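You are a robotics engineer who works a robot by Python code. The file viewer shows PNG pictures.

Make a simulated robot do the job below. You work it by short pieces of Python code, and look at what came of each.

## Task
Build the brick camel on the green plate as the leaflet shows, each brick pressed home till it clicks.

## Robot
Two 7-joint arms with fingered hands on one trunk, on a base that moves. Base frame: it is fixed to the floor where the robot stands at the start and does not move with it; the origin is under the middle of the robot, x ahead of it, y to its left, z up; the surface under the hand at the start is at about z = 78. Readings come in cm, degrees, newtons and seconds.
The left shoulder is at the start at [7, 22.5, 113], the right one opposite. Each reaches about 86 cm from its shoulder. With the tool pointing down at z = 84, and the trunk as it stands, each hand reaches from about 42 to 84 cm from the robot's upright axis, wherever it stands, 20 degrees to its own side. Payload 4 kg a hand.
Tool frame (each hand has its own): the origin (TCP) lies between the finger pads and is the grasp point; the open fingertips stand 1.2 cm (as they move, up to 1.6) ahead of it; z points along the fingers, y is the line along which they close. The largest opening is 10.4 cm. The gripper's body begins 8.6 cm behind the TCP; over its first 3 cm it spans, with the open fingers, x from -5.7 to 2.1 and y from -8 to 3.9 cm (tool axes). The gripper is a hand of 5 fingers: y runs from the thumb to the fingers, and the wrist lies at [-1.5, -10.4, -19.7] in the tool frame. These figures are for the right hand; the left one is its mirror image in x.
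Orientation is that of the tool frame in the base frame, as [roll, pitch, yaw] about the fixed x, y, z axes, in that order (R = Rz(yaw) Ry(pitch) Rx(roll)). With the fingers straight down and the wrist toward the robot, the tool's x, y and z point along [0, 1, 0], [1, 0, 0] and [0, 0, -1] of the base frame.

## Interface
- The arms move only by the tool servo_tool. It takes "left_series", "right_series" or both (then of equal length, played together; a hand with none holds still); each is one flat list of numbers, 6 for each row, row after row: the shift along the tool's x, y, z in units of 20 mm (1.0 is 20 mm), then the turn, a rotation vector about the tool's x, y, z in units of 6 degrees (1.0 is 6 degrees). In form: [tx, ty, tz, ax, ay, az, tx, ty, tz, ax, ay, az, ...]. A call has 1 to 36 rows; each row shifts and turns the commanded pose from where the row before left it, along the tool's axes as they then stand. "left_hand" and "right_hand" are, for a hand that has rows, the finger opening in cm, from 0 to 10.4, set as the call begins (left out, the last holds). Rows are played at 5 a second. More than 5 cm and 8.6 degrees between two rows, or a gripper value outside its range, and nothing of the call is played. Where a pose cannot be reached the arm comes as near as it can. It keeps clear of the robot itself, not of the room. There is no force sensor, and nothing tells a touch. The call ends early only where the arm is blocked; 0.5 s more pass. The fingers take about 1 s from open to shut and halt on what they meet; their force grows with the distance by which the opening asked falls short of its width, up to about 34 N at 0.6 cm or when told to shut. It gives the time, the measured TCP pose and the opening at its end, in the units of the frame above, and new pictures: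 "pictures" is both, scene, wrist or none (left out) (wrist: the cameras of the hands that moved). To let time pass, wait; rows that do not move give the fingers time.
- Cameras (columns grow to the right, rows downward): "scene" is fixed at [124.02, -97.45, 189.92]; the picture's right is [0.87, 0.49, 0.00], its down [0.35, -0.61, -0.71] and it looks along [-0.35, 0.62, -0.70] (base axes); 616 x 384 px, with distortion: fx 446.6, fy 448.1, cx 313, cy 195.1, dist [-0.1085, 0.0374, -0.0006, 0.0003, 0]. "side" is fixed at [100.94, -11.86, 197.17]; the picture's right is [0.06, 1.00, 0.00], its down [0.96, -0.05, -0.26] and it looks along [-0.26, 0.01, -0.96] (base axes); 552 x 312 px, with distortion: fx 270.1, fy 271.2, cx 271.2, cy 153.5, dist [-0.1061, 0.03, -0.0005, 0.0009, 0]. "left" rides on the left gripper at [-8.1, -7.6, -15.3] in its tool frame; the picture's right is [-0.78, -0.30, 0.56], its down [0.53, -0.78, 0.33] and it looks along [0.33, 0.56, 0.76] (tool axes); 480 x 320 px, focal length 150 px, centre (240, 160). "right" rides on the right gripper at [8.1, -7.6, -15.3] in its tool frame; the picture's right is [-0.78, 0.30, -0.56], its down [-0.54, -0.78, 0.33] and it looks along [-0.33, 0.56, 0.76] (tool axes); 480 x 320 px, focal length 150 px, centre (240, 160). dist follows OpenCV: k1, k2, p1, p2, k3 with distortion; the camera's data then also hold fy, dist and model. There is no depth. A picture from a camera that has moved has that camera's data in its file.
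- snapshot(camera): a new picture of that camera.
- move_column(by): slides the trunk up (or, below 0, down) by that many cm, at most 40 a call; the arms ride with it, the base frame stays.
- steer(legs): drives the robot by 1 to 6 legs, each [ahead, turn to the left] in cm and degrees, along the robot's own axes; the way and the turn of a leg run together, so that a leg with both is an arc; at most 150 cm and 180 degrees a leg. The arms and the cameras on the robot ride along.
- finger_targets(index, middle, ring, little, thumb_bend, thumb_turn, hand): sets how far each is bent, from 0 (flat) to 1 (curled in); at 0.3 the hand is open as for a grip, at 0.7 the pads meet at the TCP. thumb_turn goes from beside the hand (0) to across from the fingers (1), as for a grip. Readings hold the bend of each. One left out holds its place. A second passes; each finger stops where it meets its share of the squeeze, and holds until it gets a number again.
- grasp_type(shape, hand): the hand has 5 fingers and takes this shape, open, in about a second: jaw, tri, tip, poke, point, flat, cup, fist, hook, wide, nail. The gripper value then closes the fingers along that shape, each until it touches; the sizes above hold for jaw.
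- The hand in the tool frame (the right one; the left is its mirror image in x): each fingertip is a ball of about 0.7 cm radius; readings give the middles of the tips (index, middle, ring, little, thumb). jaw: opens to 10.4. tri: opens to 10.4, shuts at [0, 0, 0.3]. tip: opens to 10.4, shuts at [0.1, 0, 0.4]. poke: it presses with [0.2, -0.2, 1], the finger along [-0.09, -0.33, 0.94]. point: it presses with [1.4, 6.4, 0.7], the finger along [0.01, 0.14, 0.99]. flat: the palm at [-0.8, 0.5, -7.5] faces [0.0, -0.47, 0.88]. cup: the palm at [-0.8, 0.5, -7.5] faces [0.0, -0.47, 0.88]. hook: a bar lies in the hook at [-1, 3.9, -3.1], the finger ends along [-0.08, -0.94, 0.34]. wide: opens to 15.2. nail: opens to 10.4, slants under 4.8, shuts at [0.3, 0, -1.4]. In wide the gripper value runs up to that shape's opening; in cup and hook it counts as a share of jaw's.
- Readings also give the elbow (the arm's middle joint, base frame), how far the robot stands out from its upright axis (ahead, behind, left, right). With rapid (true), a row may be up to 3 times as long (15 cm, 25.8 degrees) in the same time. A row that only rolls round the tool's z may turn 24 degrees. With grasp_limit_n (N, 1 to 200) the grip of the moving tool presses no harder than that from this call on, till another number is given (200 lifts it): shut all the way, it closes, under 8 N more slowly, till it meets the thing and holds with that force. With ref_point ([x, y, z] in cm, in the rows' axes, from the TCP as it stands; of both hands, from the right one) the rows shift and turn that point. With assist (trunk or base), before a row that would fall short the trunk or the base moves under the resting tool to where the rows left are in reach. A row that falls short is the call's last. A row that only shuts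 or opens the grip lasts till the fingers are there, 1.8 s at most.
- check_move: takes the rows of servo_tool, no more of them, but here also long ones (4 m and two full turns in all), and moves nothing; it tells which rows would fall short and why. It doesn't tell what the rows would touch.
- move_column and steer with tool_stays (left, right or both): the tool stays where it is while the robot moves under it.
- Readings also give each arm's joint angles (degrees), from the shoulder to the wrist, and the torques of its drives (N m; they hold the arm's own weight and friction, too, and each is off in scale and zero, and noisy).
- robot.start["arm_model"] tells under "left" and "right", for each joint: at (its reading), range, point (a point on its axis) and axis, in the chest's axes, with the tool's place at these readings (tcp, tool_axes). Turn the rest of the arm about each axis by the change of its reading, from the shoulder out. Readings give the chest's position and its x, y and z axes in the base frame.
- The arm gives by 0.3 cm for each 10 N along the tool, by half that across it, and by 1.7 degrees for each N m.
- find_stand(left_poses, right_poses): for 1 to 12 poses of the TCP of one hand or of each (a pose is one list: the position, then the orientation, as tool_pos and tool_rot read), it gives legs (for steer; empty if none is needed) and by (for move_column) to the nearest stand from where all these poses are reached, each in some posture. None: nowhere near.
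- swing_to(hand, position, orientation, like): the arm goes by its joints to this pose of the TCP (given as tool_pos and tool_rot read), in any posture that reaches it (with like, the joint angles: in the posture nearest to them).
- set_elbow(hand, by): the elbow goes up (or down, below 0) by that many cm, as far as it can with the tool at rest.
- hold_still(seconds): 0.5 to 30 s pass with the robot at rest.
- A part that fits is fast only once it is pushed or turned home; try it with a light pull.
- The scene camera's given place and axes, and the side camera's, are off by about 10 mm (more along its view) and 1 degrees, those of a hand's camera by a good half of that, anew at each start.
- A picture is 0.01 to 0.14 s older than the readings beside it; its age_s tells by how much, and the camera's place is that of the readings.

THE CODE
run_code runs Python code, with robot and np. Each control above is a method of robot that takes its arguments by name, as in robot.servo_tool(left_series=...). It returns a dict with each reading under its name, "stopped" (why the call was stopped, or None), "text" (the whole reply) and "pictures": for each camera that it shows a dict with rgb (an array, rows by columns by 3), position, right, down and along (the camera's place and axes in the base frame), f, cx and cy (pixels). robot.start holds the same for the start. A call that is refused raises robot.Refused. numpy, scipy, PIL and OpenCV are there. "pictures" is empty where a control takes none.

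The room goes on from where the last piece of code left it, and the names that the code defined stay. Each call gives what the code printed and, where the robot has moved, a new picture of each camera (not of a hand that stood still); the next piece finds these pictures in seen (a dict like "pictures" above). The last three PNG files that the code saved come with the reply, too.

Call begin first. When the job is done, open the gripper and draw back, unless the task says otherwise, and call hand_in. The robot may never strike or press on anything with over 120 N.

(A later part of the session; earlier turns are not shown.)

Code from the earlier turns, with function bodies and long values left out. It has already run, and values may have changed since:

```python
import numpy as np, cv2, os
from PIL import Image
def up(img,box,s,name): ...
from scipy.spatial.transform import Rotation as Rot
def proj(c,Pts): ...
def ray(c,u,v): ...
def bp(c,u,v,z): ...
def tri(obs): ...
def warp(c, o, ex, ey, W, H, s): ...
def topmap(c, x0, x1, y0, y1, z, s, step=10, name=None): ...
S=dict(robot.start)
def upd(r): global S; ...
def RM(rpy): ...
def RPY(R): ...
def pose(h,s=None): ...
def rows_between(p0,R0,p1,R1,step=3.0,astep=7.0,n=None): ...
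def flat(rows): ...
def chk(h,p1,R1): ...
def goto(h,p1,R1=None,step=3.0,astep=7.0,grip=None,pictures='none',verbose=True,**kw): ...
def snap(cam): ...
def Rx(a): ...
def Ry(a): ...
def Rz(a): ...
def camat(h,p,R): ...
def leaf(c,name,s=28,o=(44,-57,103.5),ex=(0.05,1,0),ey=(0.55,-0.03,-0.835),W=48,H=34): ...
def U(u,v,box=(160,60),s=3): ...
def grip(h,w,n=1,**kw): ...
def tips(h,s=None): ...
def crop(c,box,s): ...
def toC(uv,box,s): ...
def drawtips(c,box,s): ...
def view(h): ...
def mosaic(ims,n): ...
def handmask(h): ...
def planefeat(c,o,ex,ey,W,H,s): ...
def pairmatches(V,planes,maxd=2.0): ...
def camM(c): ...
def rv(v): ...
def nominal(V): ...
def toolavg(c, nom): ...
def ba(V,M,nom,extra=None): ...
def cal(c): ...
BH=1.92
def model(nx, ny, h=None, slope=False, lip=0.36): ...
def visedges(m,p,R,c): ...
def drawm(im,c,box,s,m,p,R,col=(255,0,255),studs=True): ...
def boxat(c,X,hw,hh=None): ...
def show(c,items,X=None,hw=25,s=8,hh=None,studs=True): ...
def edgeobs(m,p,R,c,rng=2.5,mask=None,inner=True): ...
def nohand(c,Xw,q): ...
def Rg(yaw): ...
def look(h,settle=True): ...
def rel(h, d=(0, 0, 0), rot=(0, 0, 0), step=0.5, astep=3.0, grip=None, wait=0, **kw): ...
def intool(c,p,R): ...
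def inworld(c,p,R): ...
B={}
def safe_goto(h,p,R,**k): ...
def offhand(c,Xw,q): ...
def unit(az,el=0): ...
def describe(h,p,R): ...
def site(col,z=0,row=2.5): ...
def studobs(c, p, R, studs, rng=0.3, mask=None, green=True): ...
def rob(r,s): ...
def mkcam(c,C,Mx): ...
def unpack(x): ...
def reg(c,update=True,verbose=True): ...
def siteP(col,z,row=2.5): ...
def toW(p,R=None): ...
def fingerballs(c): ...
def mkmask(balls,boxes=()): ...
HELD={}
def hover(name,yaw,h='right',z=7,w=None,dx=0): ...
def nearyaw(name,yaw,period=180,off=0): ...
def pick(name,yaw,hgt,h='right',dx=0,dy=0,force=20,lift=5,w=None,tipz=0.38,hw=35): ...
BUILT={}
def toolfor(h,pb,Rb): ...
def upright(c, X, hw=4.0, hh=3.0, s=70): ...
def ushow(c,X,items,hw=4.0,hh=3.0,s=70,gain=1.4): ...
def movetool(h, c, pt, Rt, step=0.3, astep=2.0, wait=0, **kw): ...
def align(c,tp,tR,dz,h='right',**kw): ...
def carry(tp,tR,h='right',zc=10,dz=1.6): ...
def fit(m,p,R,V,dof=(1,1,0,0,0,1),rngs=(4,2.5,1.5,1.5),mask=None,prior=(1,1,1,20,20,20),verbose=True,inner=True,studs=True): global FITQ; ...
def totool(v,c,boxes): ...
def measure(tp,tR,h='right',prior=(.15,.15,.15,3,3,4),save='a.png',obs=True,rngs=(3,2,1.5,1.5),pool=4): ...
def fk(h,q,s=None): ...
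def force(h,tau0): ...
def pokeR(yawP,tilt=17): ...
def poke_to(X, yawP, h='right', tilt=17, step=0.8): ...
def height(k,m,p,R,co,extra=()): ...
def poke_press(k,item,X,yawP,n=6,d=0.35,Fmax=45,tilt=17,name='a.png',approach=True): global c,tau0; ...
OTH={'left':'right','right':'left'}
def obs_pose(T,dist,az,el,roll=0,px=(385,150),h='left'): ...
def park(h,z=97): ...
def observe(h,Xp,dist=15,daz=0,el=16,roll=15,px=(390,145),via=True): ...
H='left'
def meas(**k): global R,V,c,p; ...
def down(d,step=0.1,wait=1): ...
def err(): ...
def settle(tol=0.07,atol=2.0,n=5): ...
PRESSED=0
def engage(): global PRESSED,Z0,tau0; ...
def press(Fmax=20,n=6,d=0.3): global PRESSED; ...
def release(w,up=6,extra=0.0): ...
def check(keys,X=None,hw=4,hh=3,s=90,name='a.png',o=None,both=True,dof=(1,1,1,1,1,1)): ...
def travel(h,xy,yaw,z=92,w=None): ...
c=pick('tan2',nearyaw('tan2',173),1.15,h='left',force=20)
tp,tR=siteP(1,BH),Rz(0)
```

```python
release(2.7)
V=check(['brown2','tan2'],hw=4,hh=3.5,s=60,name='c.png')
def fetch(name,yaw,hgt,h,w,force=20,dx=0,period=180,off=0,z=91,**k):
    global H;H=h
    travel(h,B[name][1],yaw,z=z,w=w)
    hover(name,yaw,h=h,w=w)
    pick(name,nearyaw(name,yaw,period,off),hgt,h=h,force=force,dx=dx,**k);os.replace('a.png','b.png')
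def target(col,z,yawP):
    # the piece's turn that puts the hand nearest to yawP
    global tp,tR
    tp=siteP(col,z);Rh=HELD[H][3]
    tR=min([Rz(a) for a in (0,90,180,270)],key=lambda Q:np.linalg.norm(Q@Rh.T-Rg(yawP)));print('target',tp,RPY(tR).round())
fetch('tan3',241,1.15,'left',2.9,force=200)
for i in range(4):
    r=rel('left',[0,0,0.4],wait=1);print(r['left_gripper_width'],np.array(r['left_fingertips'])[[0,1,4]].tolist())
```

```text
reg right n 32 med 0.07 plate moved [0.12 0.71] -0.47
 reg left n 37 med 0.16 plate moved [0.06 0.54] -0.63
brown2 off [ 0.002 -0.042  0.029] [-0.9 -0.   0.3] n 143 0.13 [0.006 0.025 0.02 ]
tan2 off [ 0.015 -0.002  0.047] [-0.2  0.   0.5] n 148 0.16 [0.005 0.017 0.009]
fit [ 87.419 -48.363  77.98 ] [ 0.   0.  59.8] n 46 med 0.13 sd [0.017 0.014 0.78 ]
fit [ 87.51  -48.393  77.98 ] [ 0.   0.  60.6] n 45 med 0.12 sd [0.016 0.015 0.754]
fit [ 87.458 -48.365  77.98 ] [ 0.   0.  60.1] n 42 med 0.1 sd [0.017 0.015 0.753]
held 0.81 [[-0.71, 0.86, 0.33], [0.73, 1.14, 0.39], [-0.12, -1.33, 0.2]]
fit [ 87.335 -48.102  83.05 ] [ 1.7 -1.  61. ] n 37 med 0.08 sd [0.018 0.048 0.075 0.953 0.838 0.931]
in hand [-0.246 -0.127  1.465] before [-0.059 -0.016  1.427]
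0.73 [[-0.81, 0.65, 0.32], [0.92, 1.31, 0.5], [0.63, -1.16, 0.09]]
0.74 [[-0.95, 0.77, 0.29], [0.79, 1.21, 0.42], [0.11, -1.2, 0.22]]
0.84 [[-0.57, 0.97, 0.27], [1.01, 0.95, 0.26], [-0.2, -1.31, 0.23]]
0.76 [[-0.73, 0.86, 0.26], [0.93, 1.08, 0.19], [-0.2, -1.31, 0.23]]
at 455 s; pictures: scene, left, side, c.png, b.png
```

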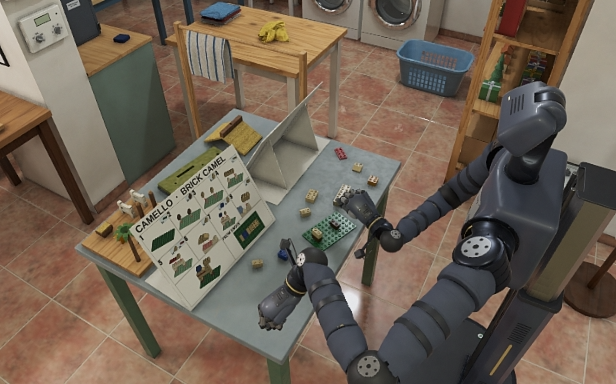

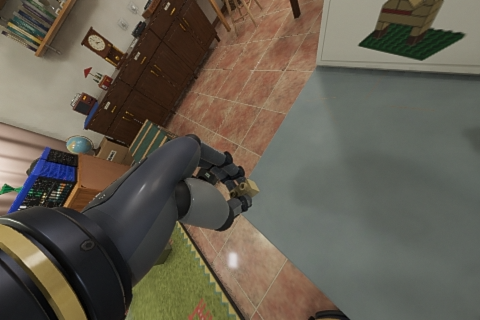

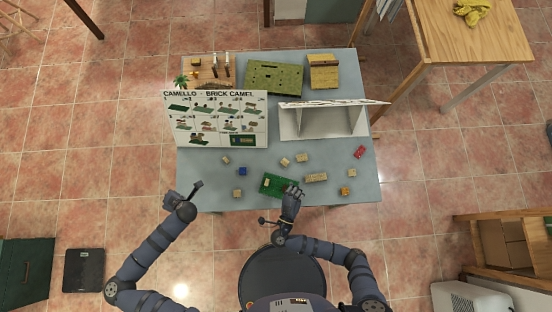

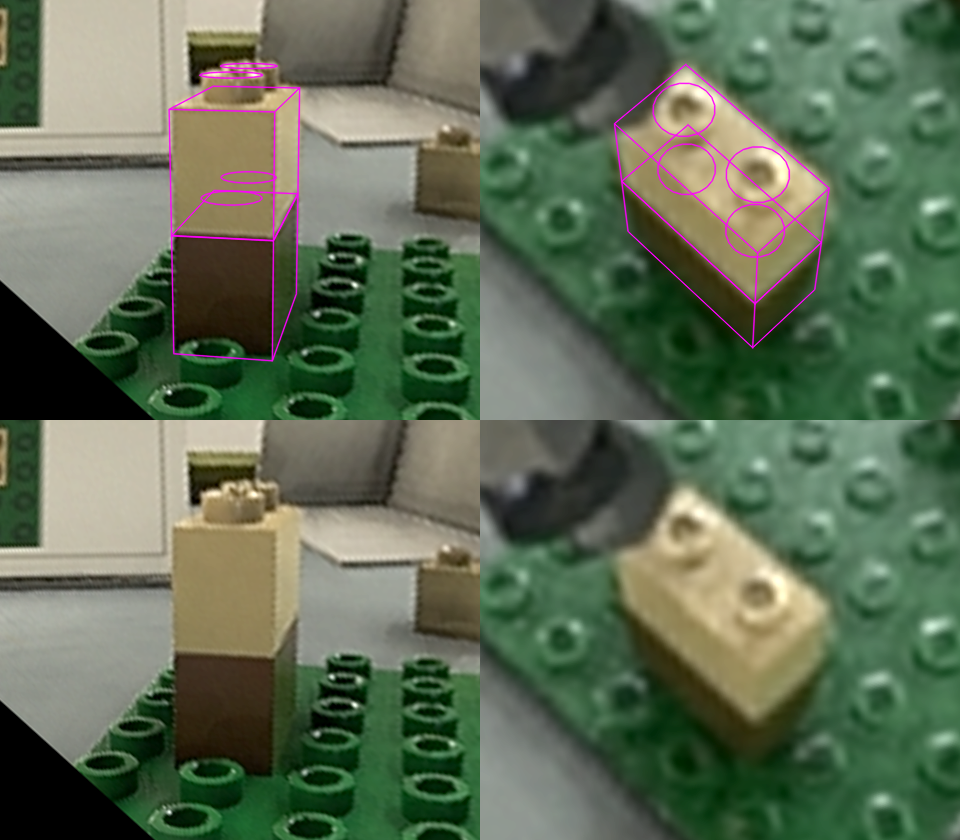

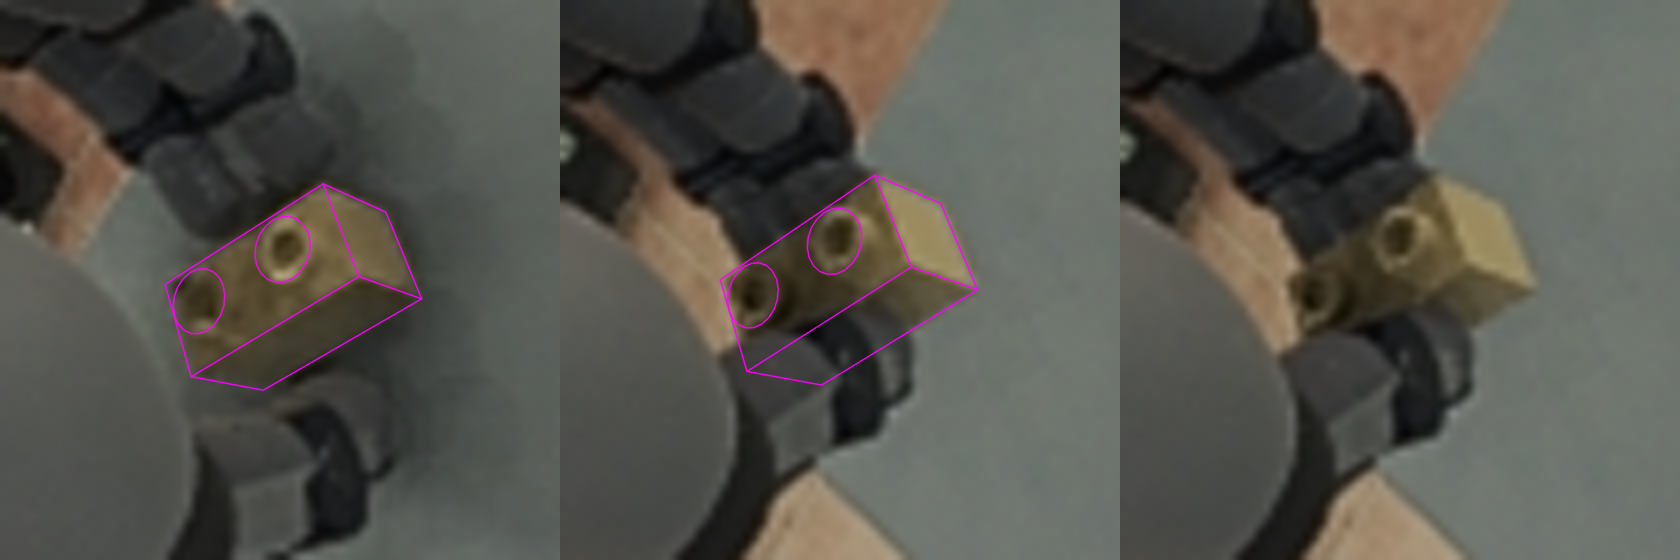

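```python
r=upd(robot.servo_tool(left_series=[0.]*18,grasp_limit_n=10))
for i in range(5):
    r=rel('left',[0,0,0.4*(-1)**i],wait=1);print(r['left_gripper_width'],np.array(r['left_fingertips'])[[0,1,4]].tolist())
def refit(h,prior=(.3,.3,.1,6,6,8)):
    c2=look(h);name,m,ph,Rh=HELD[h]
    q=fit(m,*inworld(c2,ph,Rh),[c2],dof=(1,1,1,1,1,1),prior=prior,mask=mkmask(fingerballs(c2)))
    HELD[h]=(name,m)+intool(c2,*q);print(HELD[h][2])
    Image.fromarray(np.hstack([show(c2,[(m,*q)],hw=35,s=8),show(c2,[],X=q[0]+[0,0,1],hw=35,s=8)])).save('a.png')
refit('left')
```

```text
0.97 [[-0.88, 0.93, 0.42], [0.99, 1.08, 0.4], [0.2, -1.41, 0.27]]
0.98 [[-0.91, 1.0, 0.42], [0.99, 1.08, 0.4], [0.2, -1.41, 0.27]]
1.01 [[-0.91, 1.0, 0.42], [1.04, 1.03, 0.35], [0.09, -1.4, 0.33]]
1.01 [[-0.91, 1.0, 0.42], [1.04, 1.03, 0.35], [0.09, -1.4, 0.33]]
1.01 [[-0.91, 1.0, 0.42], [1.04, 1.03, 0.35], [0.09, -1.4, 0.33]]
fit [ 87.521 -48.156  84.959] [-2.2  0.6 63.7] n 35 med 0.08 sd [0.021 0.058 0.094 1.027 0.8   1.007]
[-0.07  -0.207  1.497]
at 460 s; pictures: scene, left, side, a.png
```

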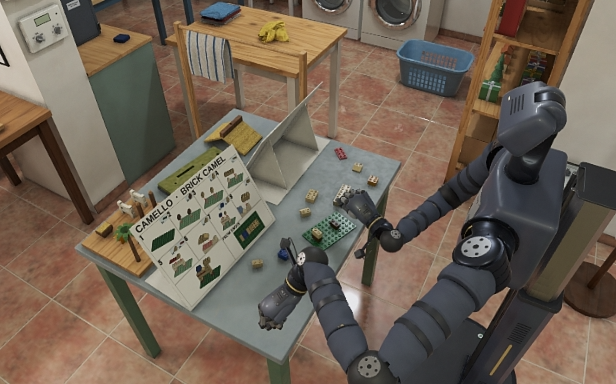

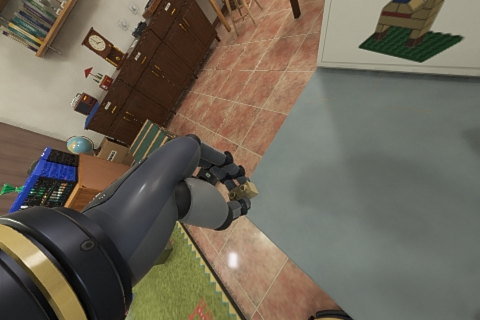

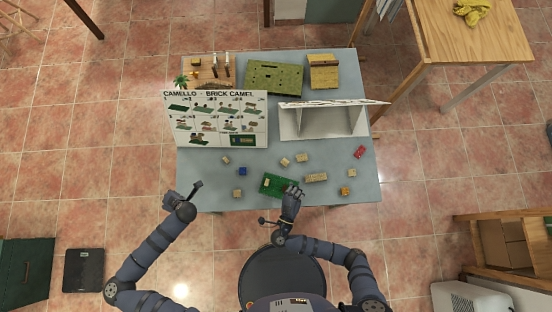

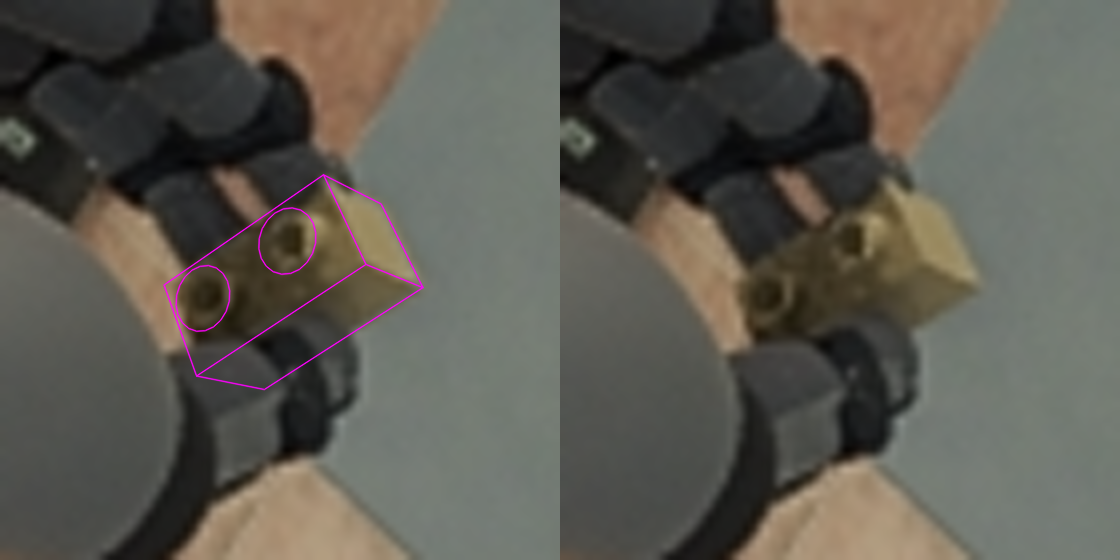

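```python
p_,R_=pose('right');goto('right',p_+[1,2,4],R_,verbose=False)
observe('right',siteP(6,2.5),15.5,12,16,12,px=(380,150),via=False)
target(6,BH,0)
travel('left',[82,-30],150,z=92)
carry(tp,tR,h='left',zc=12);print(S['left_joint angles'])
meas()
```

```text
tcp [85.5  6.6 88.2] cam [98.7 -7.4 85.3] wrist [106.8  -0.1  87.8] z [-0.78  0.48 -0.4 ] y [-0.52 -0.13  0.85]
right at [85.62  6.57 88.21] [ 115.7   20.4 -111.8] err [ 0.13 -0.01  0.06] 0.25 w 0.01
target [2.4  0.   1.92] [  0.   0. 180.]
left at [83.91 -5.19 83.63] [-179.2    2.6  155.9] err [ 0.04 -0.07  0.06] 0.31 w 1.15
[69.5, 13.6, -76.2, 67.6, 102.4, -76.6, -66.6]
off [-0.002  0.047  1.378] turn [-1.2  3.4  2.8] | in hand [-0.09 -0.14  1.67] tool [2.57 0.2  4.96] w 1.08 | plate [0.18 0.67] -0.4 | n 100 0.09
at 471 s; pictures: scene, right, left, side, a.png
```

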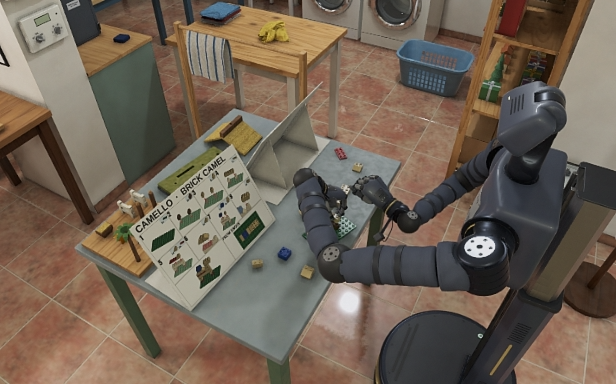

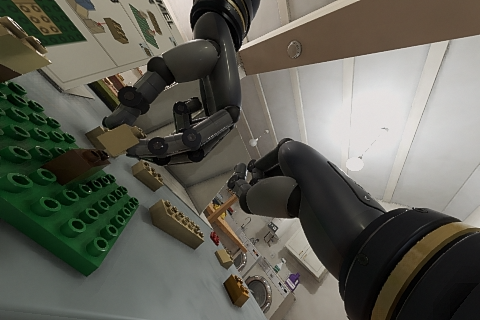

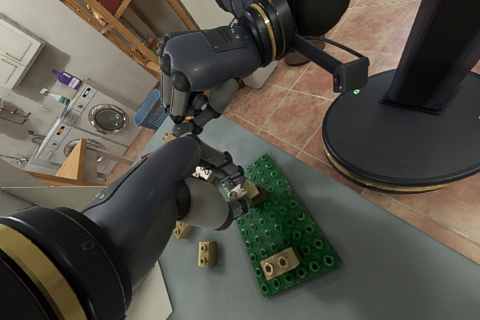

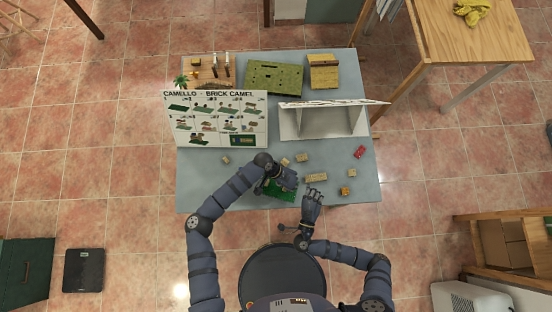

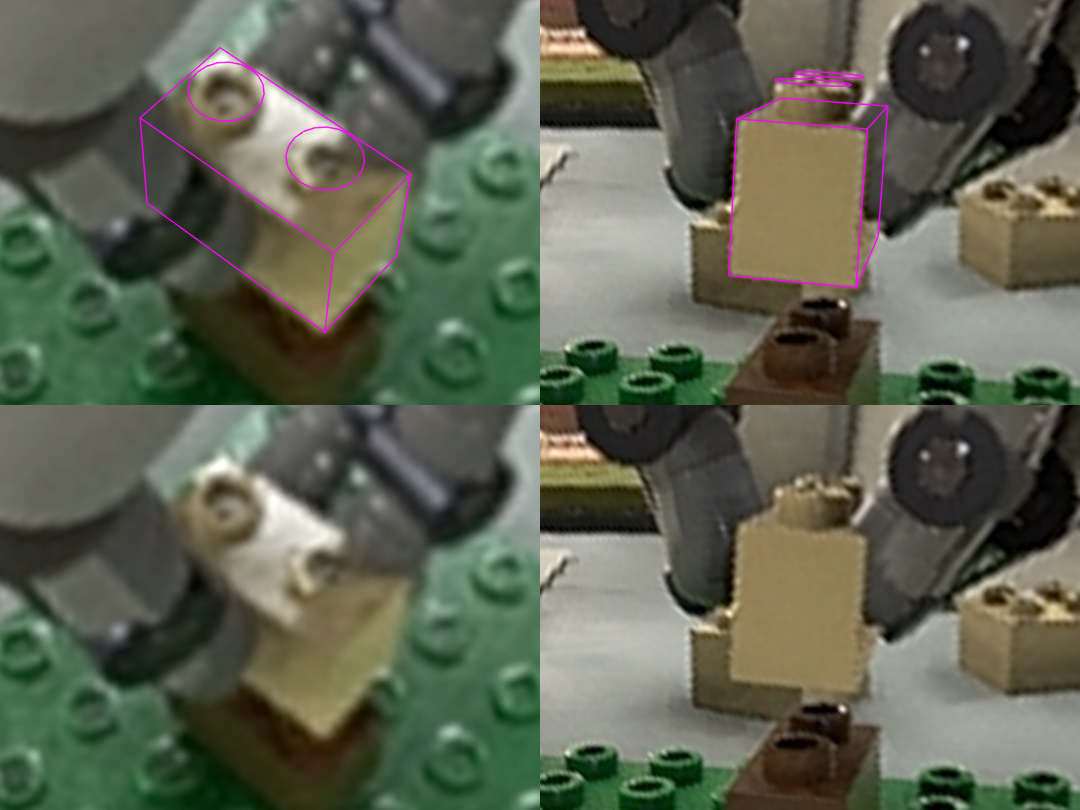

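```python
if settle():
    engage();press(11,n=5);os.remove('a.png');os.remove('b.png')
```

```text
off [0.041 0.005 0.958] turn [ 0.5  1.3 -0. ] | in hand [-0.05 -0.15  1.67] tool [2.54 0.08 4.55] w 1.07 | plate [0.18 0.67] -0.4 | n 107 0.13
off [-0.007  0.067  0.599] turn [-0.1 -1.2 -2.2] | in hand [-0.   -0.15  1.69] tool [2.44 0.1  4.22] w 1.06 | plate [0.18 0.66] -0.4 | n 107 0.1
off [0.011 0.004 0.606] turn [-0.1  0.3 -0. ] | in hand [-0.01 -0.17  1.68] tool [2.51 0.05 4.21] w 1.06 | plate [0.19 0.66] -0.4 | n 111 0.15
off [-0.016  0.004  0.339] turn [-0.1 -0.1 -0.2] | in hand [ 0.   -0.15  1.66] tool [2.46 0.04 3.93] w 1.07 | plate [0.17 0.67] -0.3 | n 111 0.11
off [-0.027 -0.012  0.266] turn [-1.2  1.7  0.1] | in hand [-0.05 -0.17  1.61] tool [2.48 0.07 3.8 ] w 1.13 | plate [0.17 0.67] -0.3 | n 114 0.11
    F 1.2 tips z [3.44 3.41 3.53]
off [-0.034  0.003  0.028] turn [-1.4  1.2  0.1] | in hand [-0.04 -0.17  1.59] tool [2.47 0.08 3.54] w 1.14 | plate [0.18 0.67] -0.3 | n 115 0.15
    F 1.9 tips z [3.17 3.18 3.23]
off [-0.017  0.005  0.009] turn [-1.3 -0.5  0.1] | in hand [-0.06 -0.19  1.5 ] tool [2.5  0.1  3.44] w 1.15 | plate [0.18 0.64] -0.4 | n 111 0.13
    F 5.0 tips z [3.09 3.09 3.12]
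off [-0.006  0.024  0.014] turn [-0.7 -0.7 -0.2] | in hand [ 0.   -0.18  1.22] tool [2.51 0.04 3.16] w 1.14 | plate [0.22 0.66] -0.5 | n 104 0.1
    F 6.1 tips z [2.9  2.81 2.84]
off [ 0.02  -0.019 -0.005] turn [-2.2 -1.1 -1.1] | in hand [-0.06 -0.11  0.96] tool [2.49 0.06 2.88] w 1.15 | plate [0.2  0.69] -0.4 | n 112 0.14
    F 5.3 tips z [2.61 2.67 2.68]
at 484 s; pictures: scene, left, side, c.png
```

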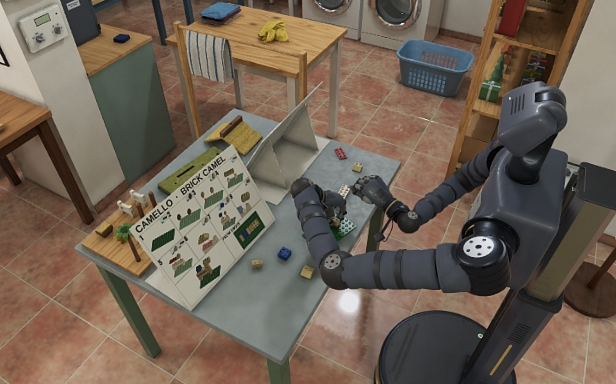

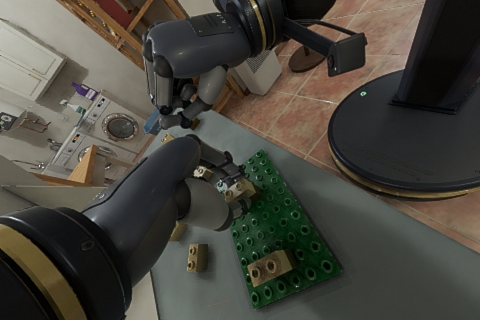

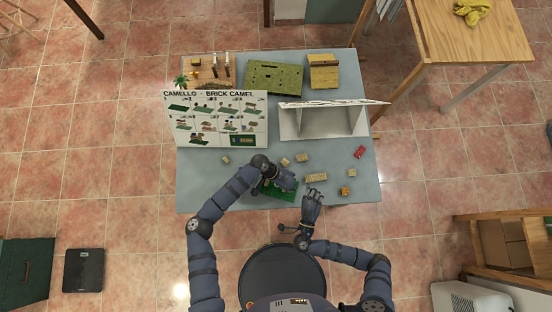

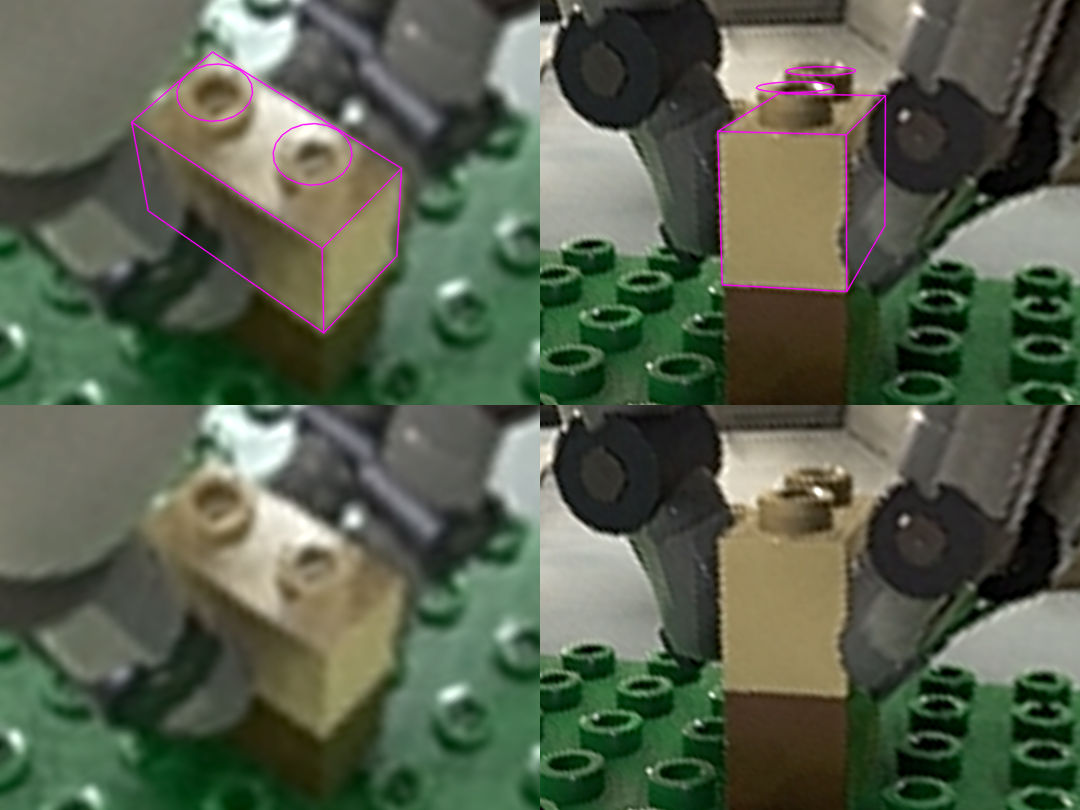

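```python
upd(robot.servo_tool(left_series=[0.]*12,grasp_limit_n=20))
press(11,n=3)
release(2.7)
p_,R_=pose('left');goto('left',p_+[0,-6,4],R_,verbose=False);park('left')
observe('right',siteP(3.5,2.5),16,0,14,12,px=(365,150),via=False)
V=check(['brown1','brown2','tan2','tan3'],hw=6.5,hh=3.5,s=60)
```

```text
off [ 0.007 -0.011 -0.002] turn [-1.9 -0.9 -0.8] | in hand [-0.03 -0.1   0.92] tool [2.46 0.04 2.84] w 1.0 | plate [0.2  0.71] -0.4 | n 101 0.1
    F 7.6 tips z [2.63 2.47 2.58]
off [ 0.01  -0.008  0.005] turn [-1.6 -0.9 -0.8] | in hand [-0.04 -0.1   0.55] tool [2.49 0.04 2.48] w 0.99 | plate [0.22 0.72] -0.4 | n 108 0.11
    F 8.6 tips z [2.17 2.22 2.23]
off [ 0.015 -0.004  0.016] turn [-1.2 -0.9 -0.9] | in hand [-0.02 -0.09  0.36] tool [2.49 0.02 2.3 ] w 1.06 | plate [0.22 0.73] -0.4 | n 106 0.13
    F 9.1 tips z [2.06 2.05 2.05]
tcp [86.8  2.  87.4] cam [ 97.3 -14.1  84.9] wrist [106.6  -8.3  87.3] z [-0.69  0.6  -0.42] y [-0.53 -0.02  0.85]
right at [86.88  1.99 87.47] [ 116.1   19.7 -121.7] err [0.1  0.01 0.1 ] 0.32 w 0.01
 reg right n 28 med 0.08 plate moved [0.05 0.58] -0.46
 reg left n 37 med 0.13 plate moved [0.12 0.52] -0.35
brown1 off [-0.034 -0.094  0.026] [-0.9  0.1 -0.1] n 118 0.16 [0.009 0.019 0.021]
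brown2 off [-0.     0.012  0.054] [0.3 0.4 0.6] n 125 0.08 [0.008 0.027 0.016]
tan2 off [0.014 0.032 0.038] [0.1 0.1 0.6] n 171 0.15 [0.005 0.016 0.007]
tan3 off [-0.035 -0.056  0.043] [-0.1 -0.6 -0. ] n 133 0.12 [0.006 0.012 0.012]
at 502 s; pictures: scene, right, left, side, c.png, a.png
```

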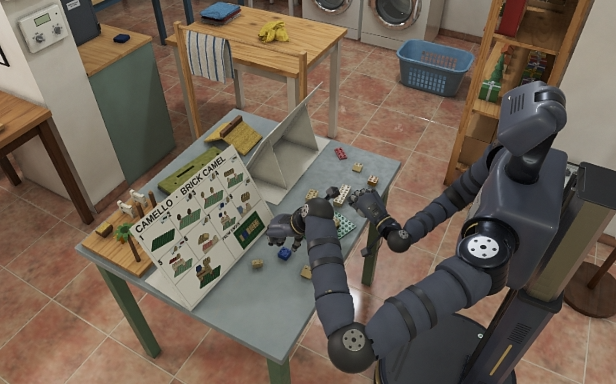

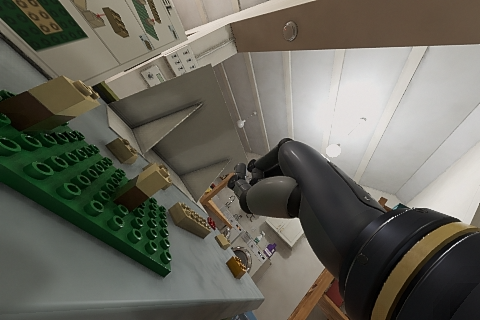

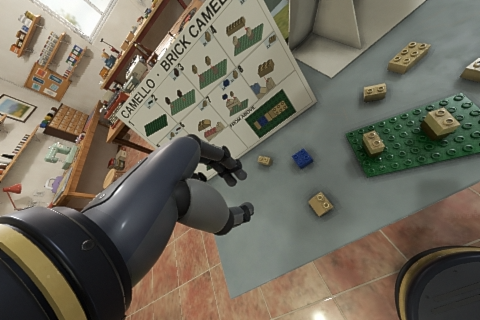

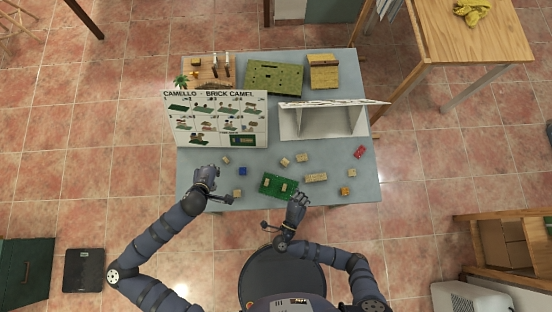

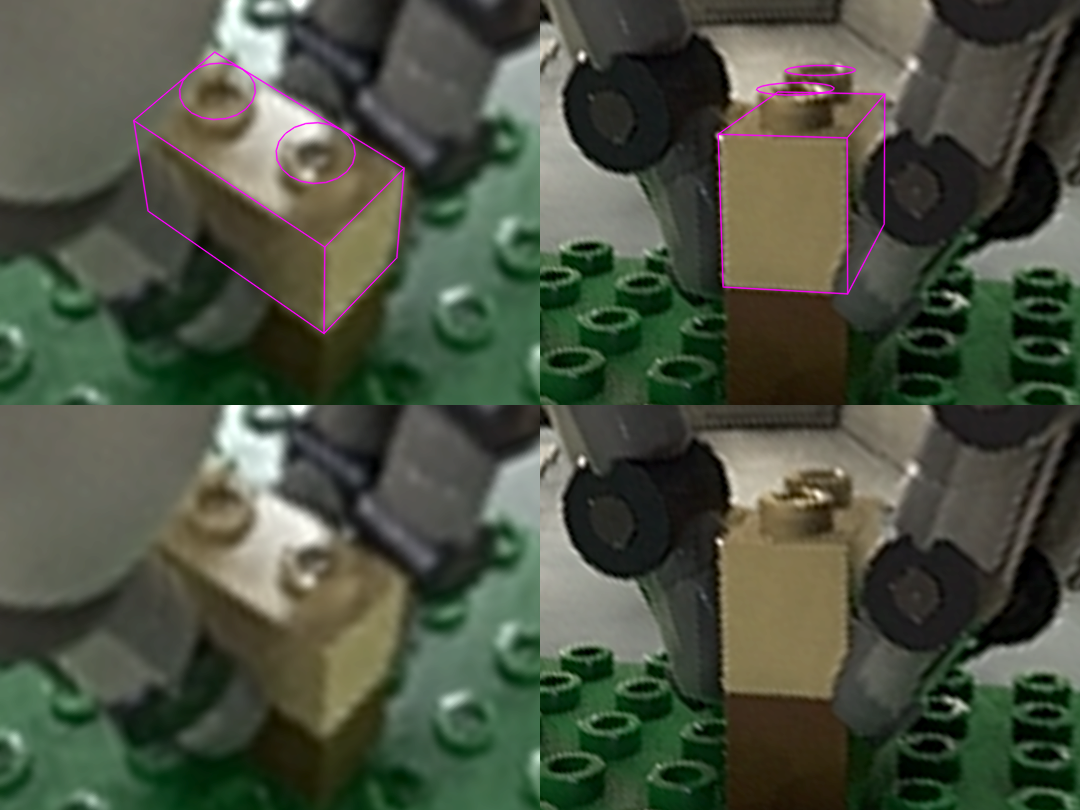

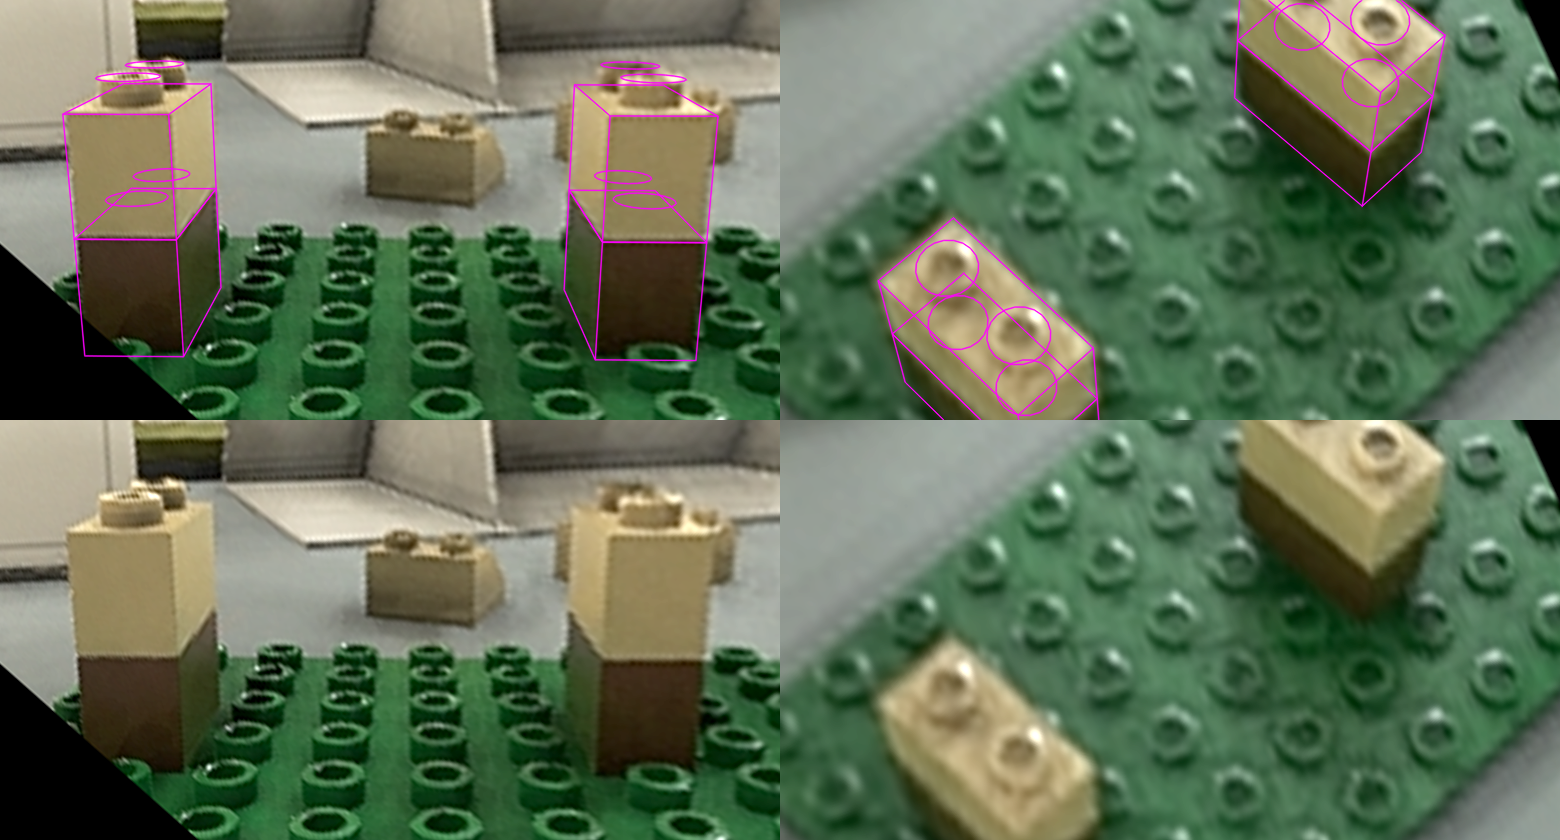

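```python
park('right')
upd(robot.grasp_type(shape='tri',hand='right'));upd(robot.grasp_type(shape='fist',hand='left'))
fetch('body',184.6,1.2,'right',4.4,force=15,off=90,hw=56)
observe('left',siteP(3.5,4.0),17,-12,14,12,px=(370,150))
target(3.5,2*BH,90)
carry(tp,tR,h='right',zc=12)
meas()
```

```text
fit [80.046  9.045 77.98 ] [ 0.   0.  94.6] n 106 med 0.14 sd [0.007 0.01  0.173]
fit [80.041  9.025 77.98 ] [ 0.   0.  94.7] n 105 med 0.16 sd [0.009 0.009 0.196]
fit [80.125  9.024 77.98 ] [ 0.   0.  94.6] n 104 med 0.15 sd [0.009 0.009 0.206]
held 2.53 [[0.85, 1.88, 0.46], [-0.91, 1.99, 0.39], [0.11, -2.24, 0.27]]
fit [80.089  9.124 82.947] [-0.6 -1.4 95.8] n 88 med 0.06 sd [0.026 0.016 0.051 0.498 0.431 0.315]
in hand [-0.077 -0.075  1.625] before [0.034 0.094 1.57 ]
tcp [ 78.3 -19.8  89.6] cam [ 96.7 -17.8  86.7] wrist [ 98.8 -28.5  89.1] z [-0.9   0.15 -0.4 ] y [-0.31  0.42  0.85]
left at [ 78.4  -19.81  89.61] [ 114.9  -19.3 -108.4] err [ 0.12 -0.05  0.04] 0.39 w 9.6
target [-1.6   0.    3.84] [0. 0. 0.]
right at [82.54 -9.11 85.58] [ 179.5   -1.3 -110.3] err [-0.    0.06 -0.05] 0.5 w 2.49
off [-0.052 -0.169  1.717] turn [-0.1  0.5  2.2] | in hand [ 0.   -0.14  1.45] tool [-1.61 -0.04  7.01] w 2.49 | plate [0.01 0.51] -0.6 | n 273 0.17
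at 530 s; pictures: scene, right, left, side, b.png, a.png
```

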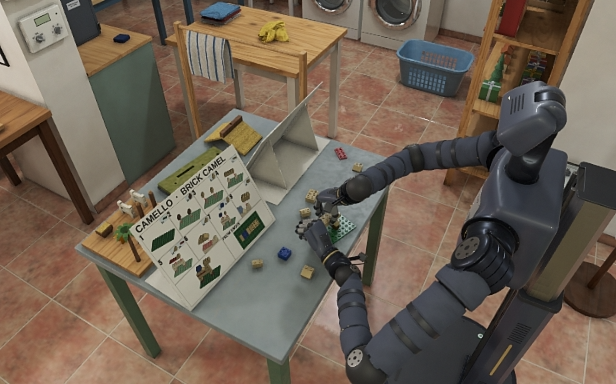

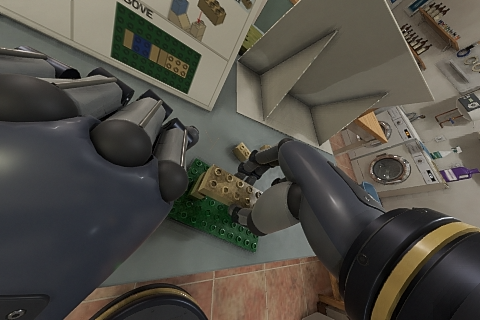

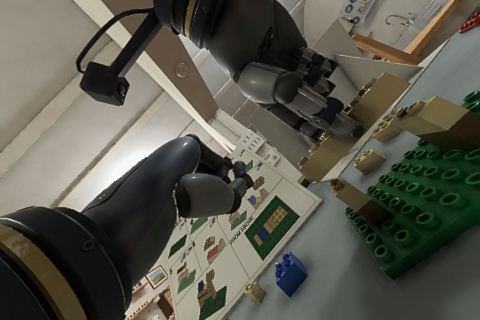

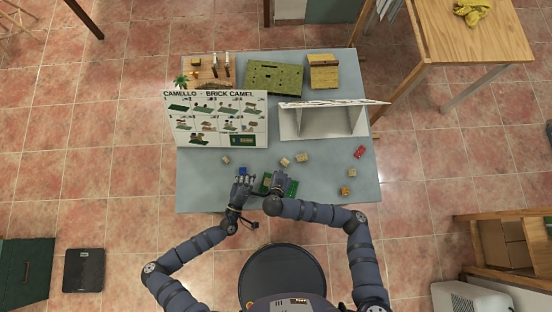

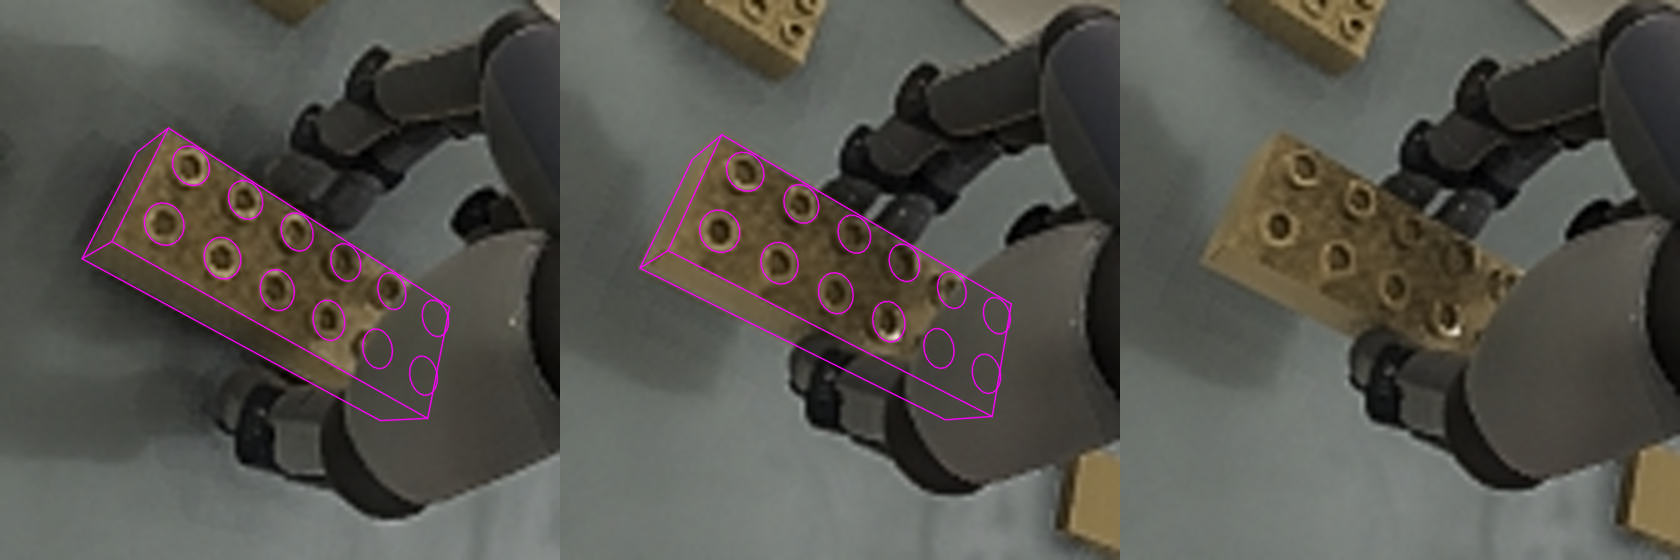

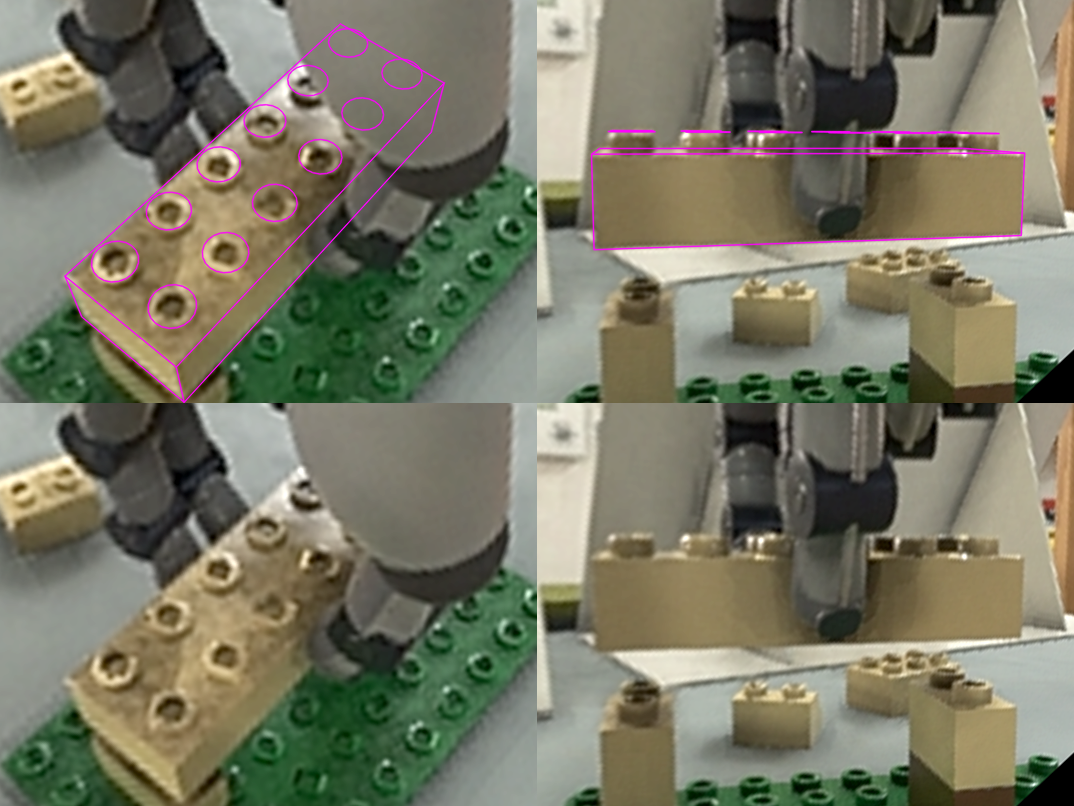

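```python
observe('left',siteP(3.2,3.8),17.5,-24,14,-3,px=(375,150),via=False)
meas(save=None)
ok=settle(tol=0.06,atol=0.8,n=7);print(ok)
```

```text
tcp [ 75.9 -21.1  86.7] cam [ 94.6 -21.4  86.6] wrist [ 95.  -32.6  86.9] z [-0.81  0.36 -0.47] y [-0.38  0.29  0.88]
left at [ 75.95 -21.05  86.52] [ 117.9   -5.6 -117.2] err [ 0.09  0.03 -0.17] 0.24 w 9.6
off [-0.057 -0.159  1.67 ] turn [-0.8  0.5  1.6] | in hand [-0.   -0.13  1.51] tool [-1.62 -0.04  7.02] w 2.53 | plate [0.17 0.48] -0.5 | n 292 0.2
off [ 0.094 -0.025  0.907] turn [ 0.1 -0.1 -0.1] | in hand [ 0.01 -0.14  1.49] tool [-1.47  0.09  6.24] w 2.53 | plate [0.17 0.47] -0.5 | n 290 0.22
off [0.063 0.014 0.627] turn [ 0.3 -0.1 -0.2] | in hand [-0.01 -0.12  1.55] tool [-1.52  0.1   6.02] w 2.53 | plate [0.17 0.48] -0.5 | n 288 0.24
off [-0.112 -0.043  0.618] turn [ 0.   0.2 -0. ] | in hand [ 0.01 -0.13  1.51] tool [-1.67  0.06  5.97] w 2.53 | plate [0.17 0.48] -0.5 | n 288 0.23
off [0.062 0.048 0.619] turn [ 0.1  0.2 -0.2] | in hand [-0.01 -0.11  1.56] tool [-1.52  0.13  6.02] w 2.53 | plate [0.18 0.47] -0.5 | n 276 0.22
off [-0.026  0.017  0.678] turn [-0.5 -0.3 -0.1] | in hand [-0.01 -0.12  1.52] tool [-1.61  0.13  6.03] w 2.53 | plate [0.16 0.48] -0.5 | n 284 0.25
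True
at 538 s; pictures: scene, right, left, side, a.png
```

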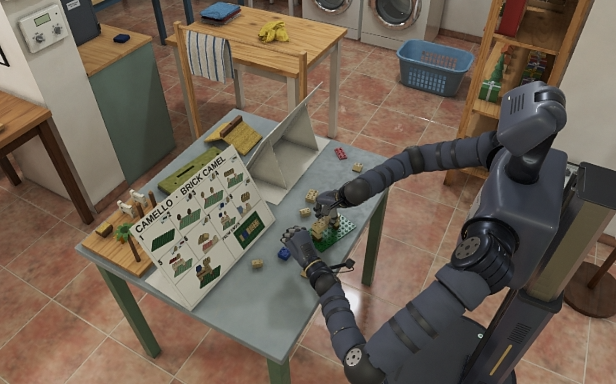

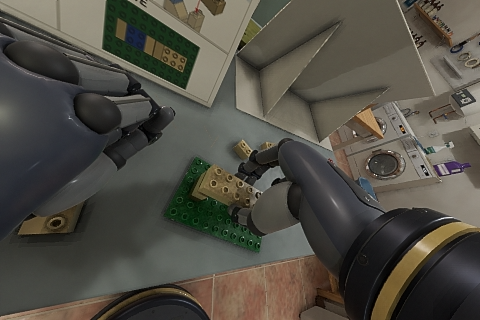

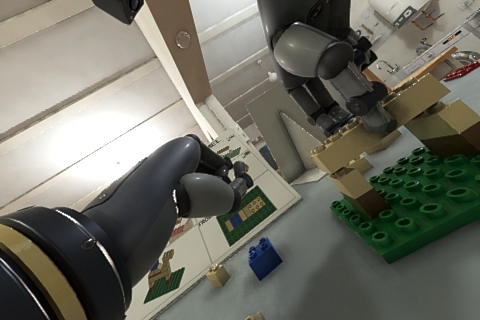

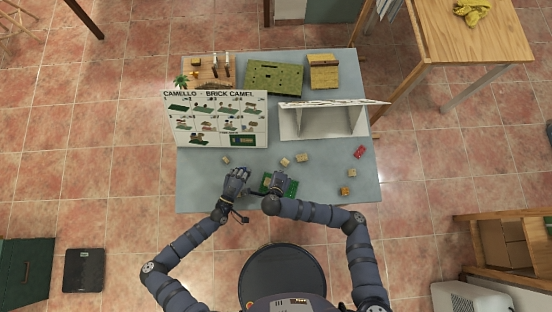

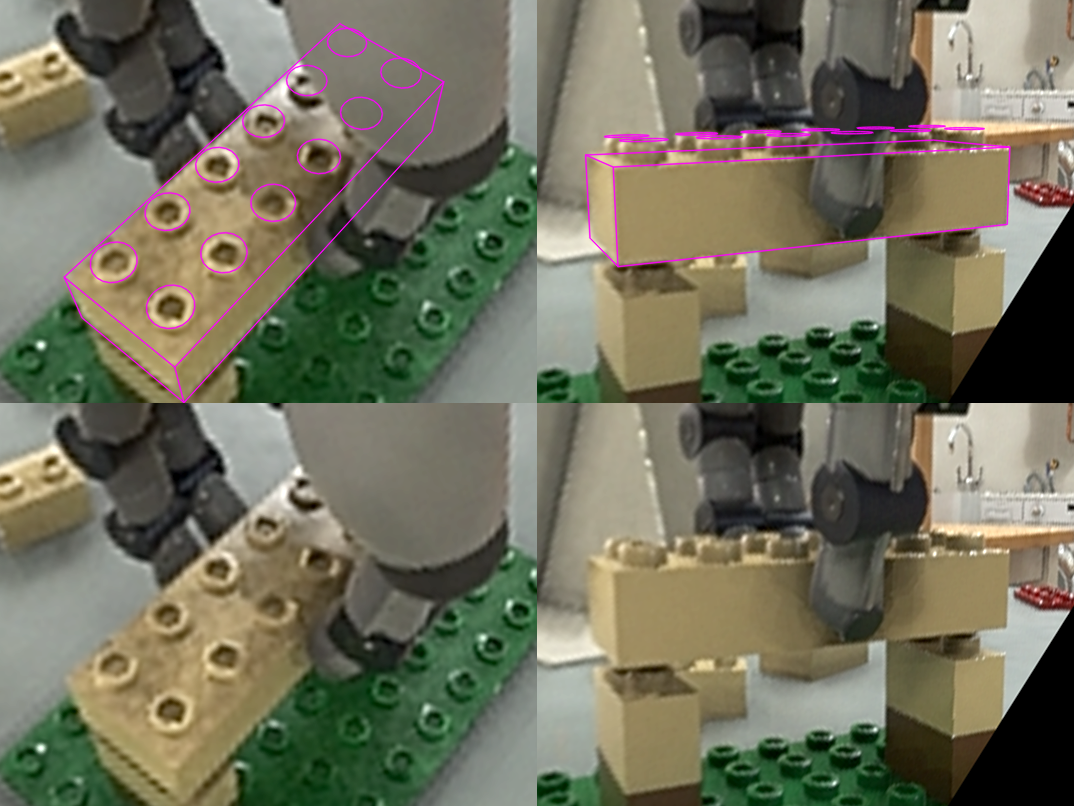

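```python
engage()
upd(robot.servo_tool(right_series=[0.]*6,grasp_limit_n=22))
press(16,n=5);os.remove('b.png')
```

```text
off [-0.056 -0.06   0.399] turn [-0.4  0.4  1.6] | in hand [-0.01 -0.17  1.47] tool [-1.63  0.08  5.71] w 2.53 | plate [0.17 0.54] -0.0 | n 265 0.3
off [-0.048 -0.038  0.379] turn [-0.4  0.7  1.2] | in hand [-0.05 -0.11  1.54] tool [-1.67  0.05  5.76] w 2.36 | plate [0.05 0.58] -0.1 | n 277 0.24
    F 4.0 tips z [5.42 5.31 5.4 ]
off [-0.063 -0.057  0.367] turn [-0.6  0.9  1.3] | in hand [-0.   -0.16  1.39] tool [-1.63  0.07  5.6 ] w 2.37 | plate [0.06 0.57] -0.1 | n 268 0.23
    F 7.7 tips z [5.32 5.31 5.24]
off [-0.048 -0.04   0.242] turn [-1.   2.6  1.2] | in hand [-0.02 -0.17  1.38] tool [-1.63  0.1   5.47] w 2.47 | plate [0.05 0.58] -0.1 | n 260 0.3
    F 11.7 tips z [5.19 5.18 5.11]
off [-0.048 -0.031  0.258] turn [-0.5  2.6  1. ] | in hand [-0.08 -0.14  1.36] tool [-1.68  0.08  5.46] w 2.51 | plate [0.01 0.52] -0.0 | n 262 0.27
    F 16.1 tips z [5.19 5.17 5.26]
at 546 s; pictures: scene, right, side, c.png
```

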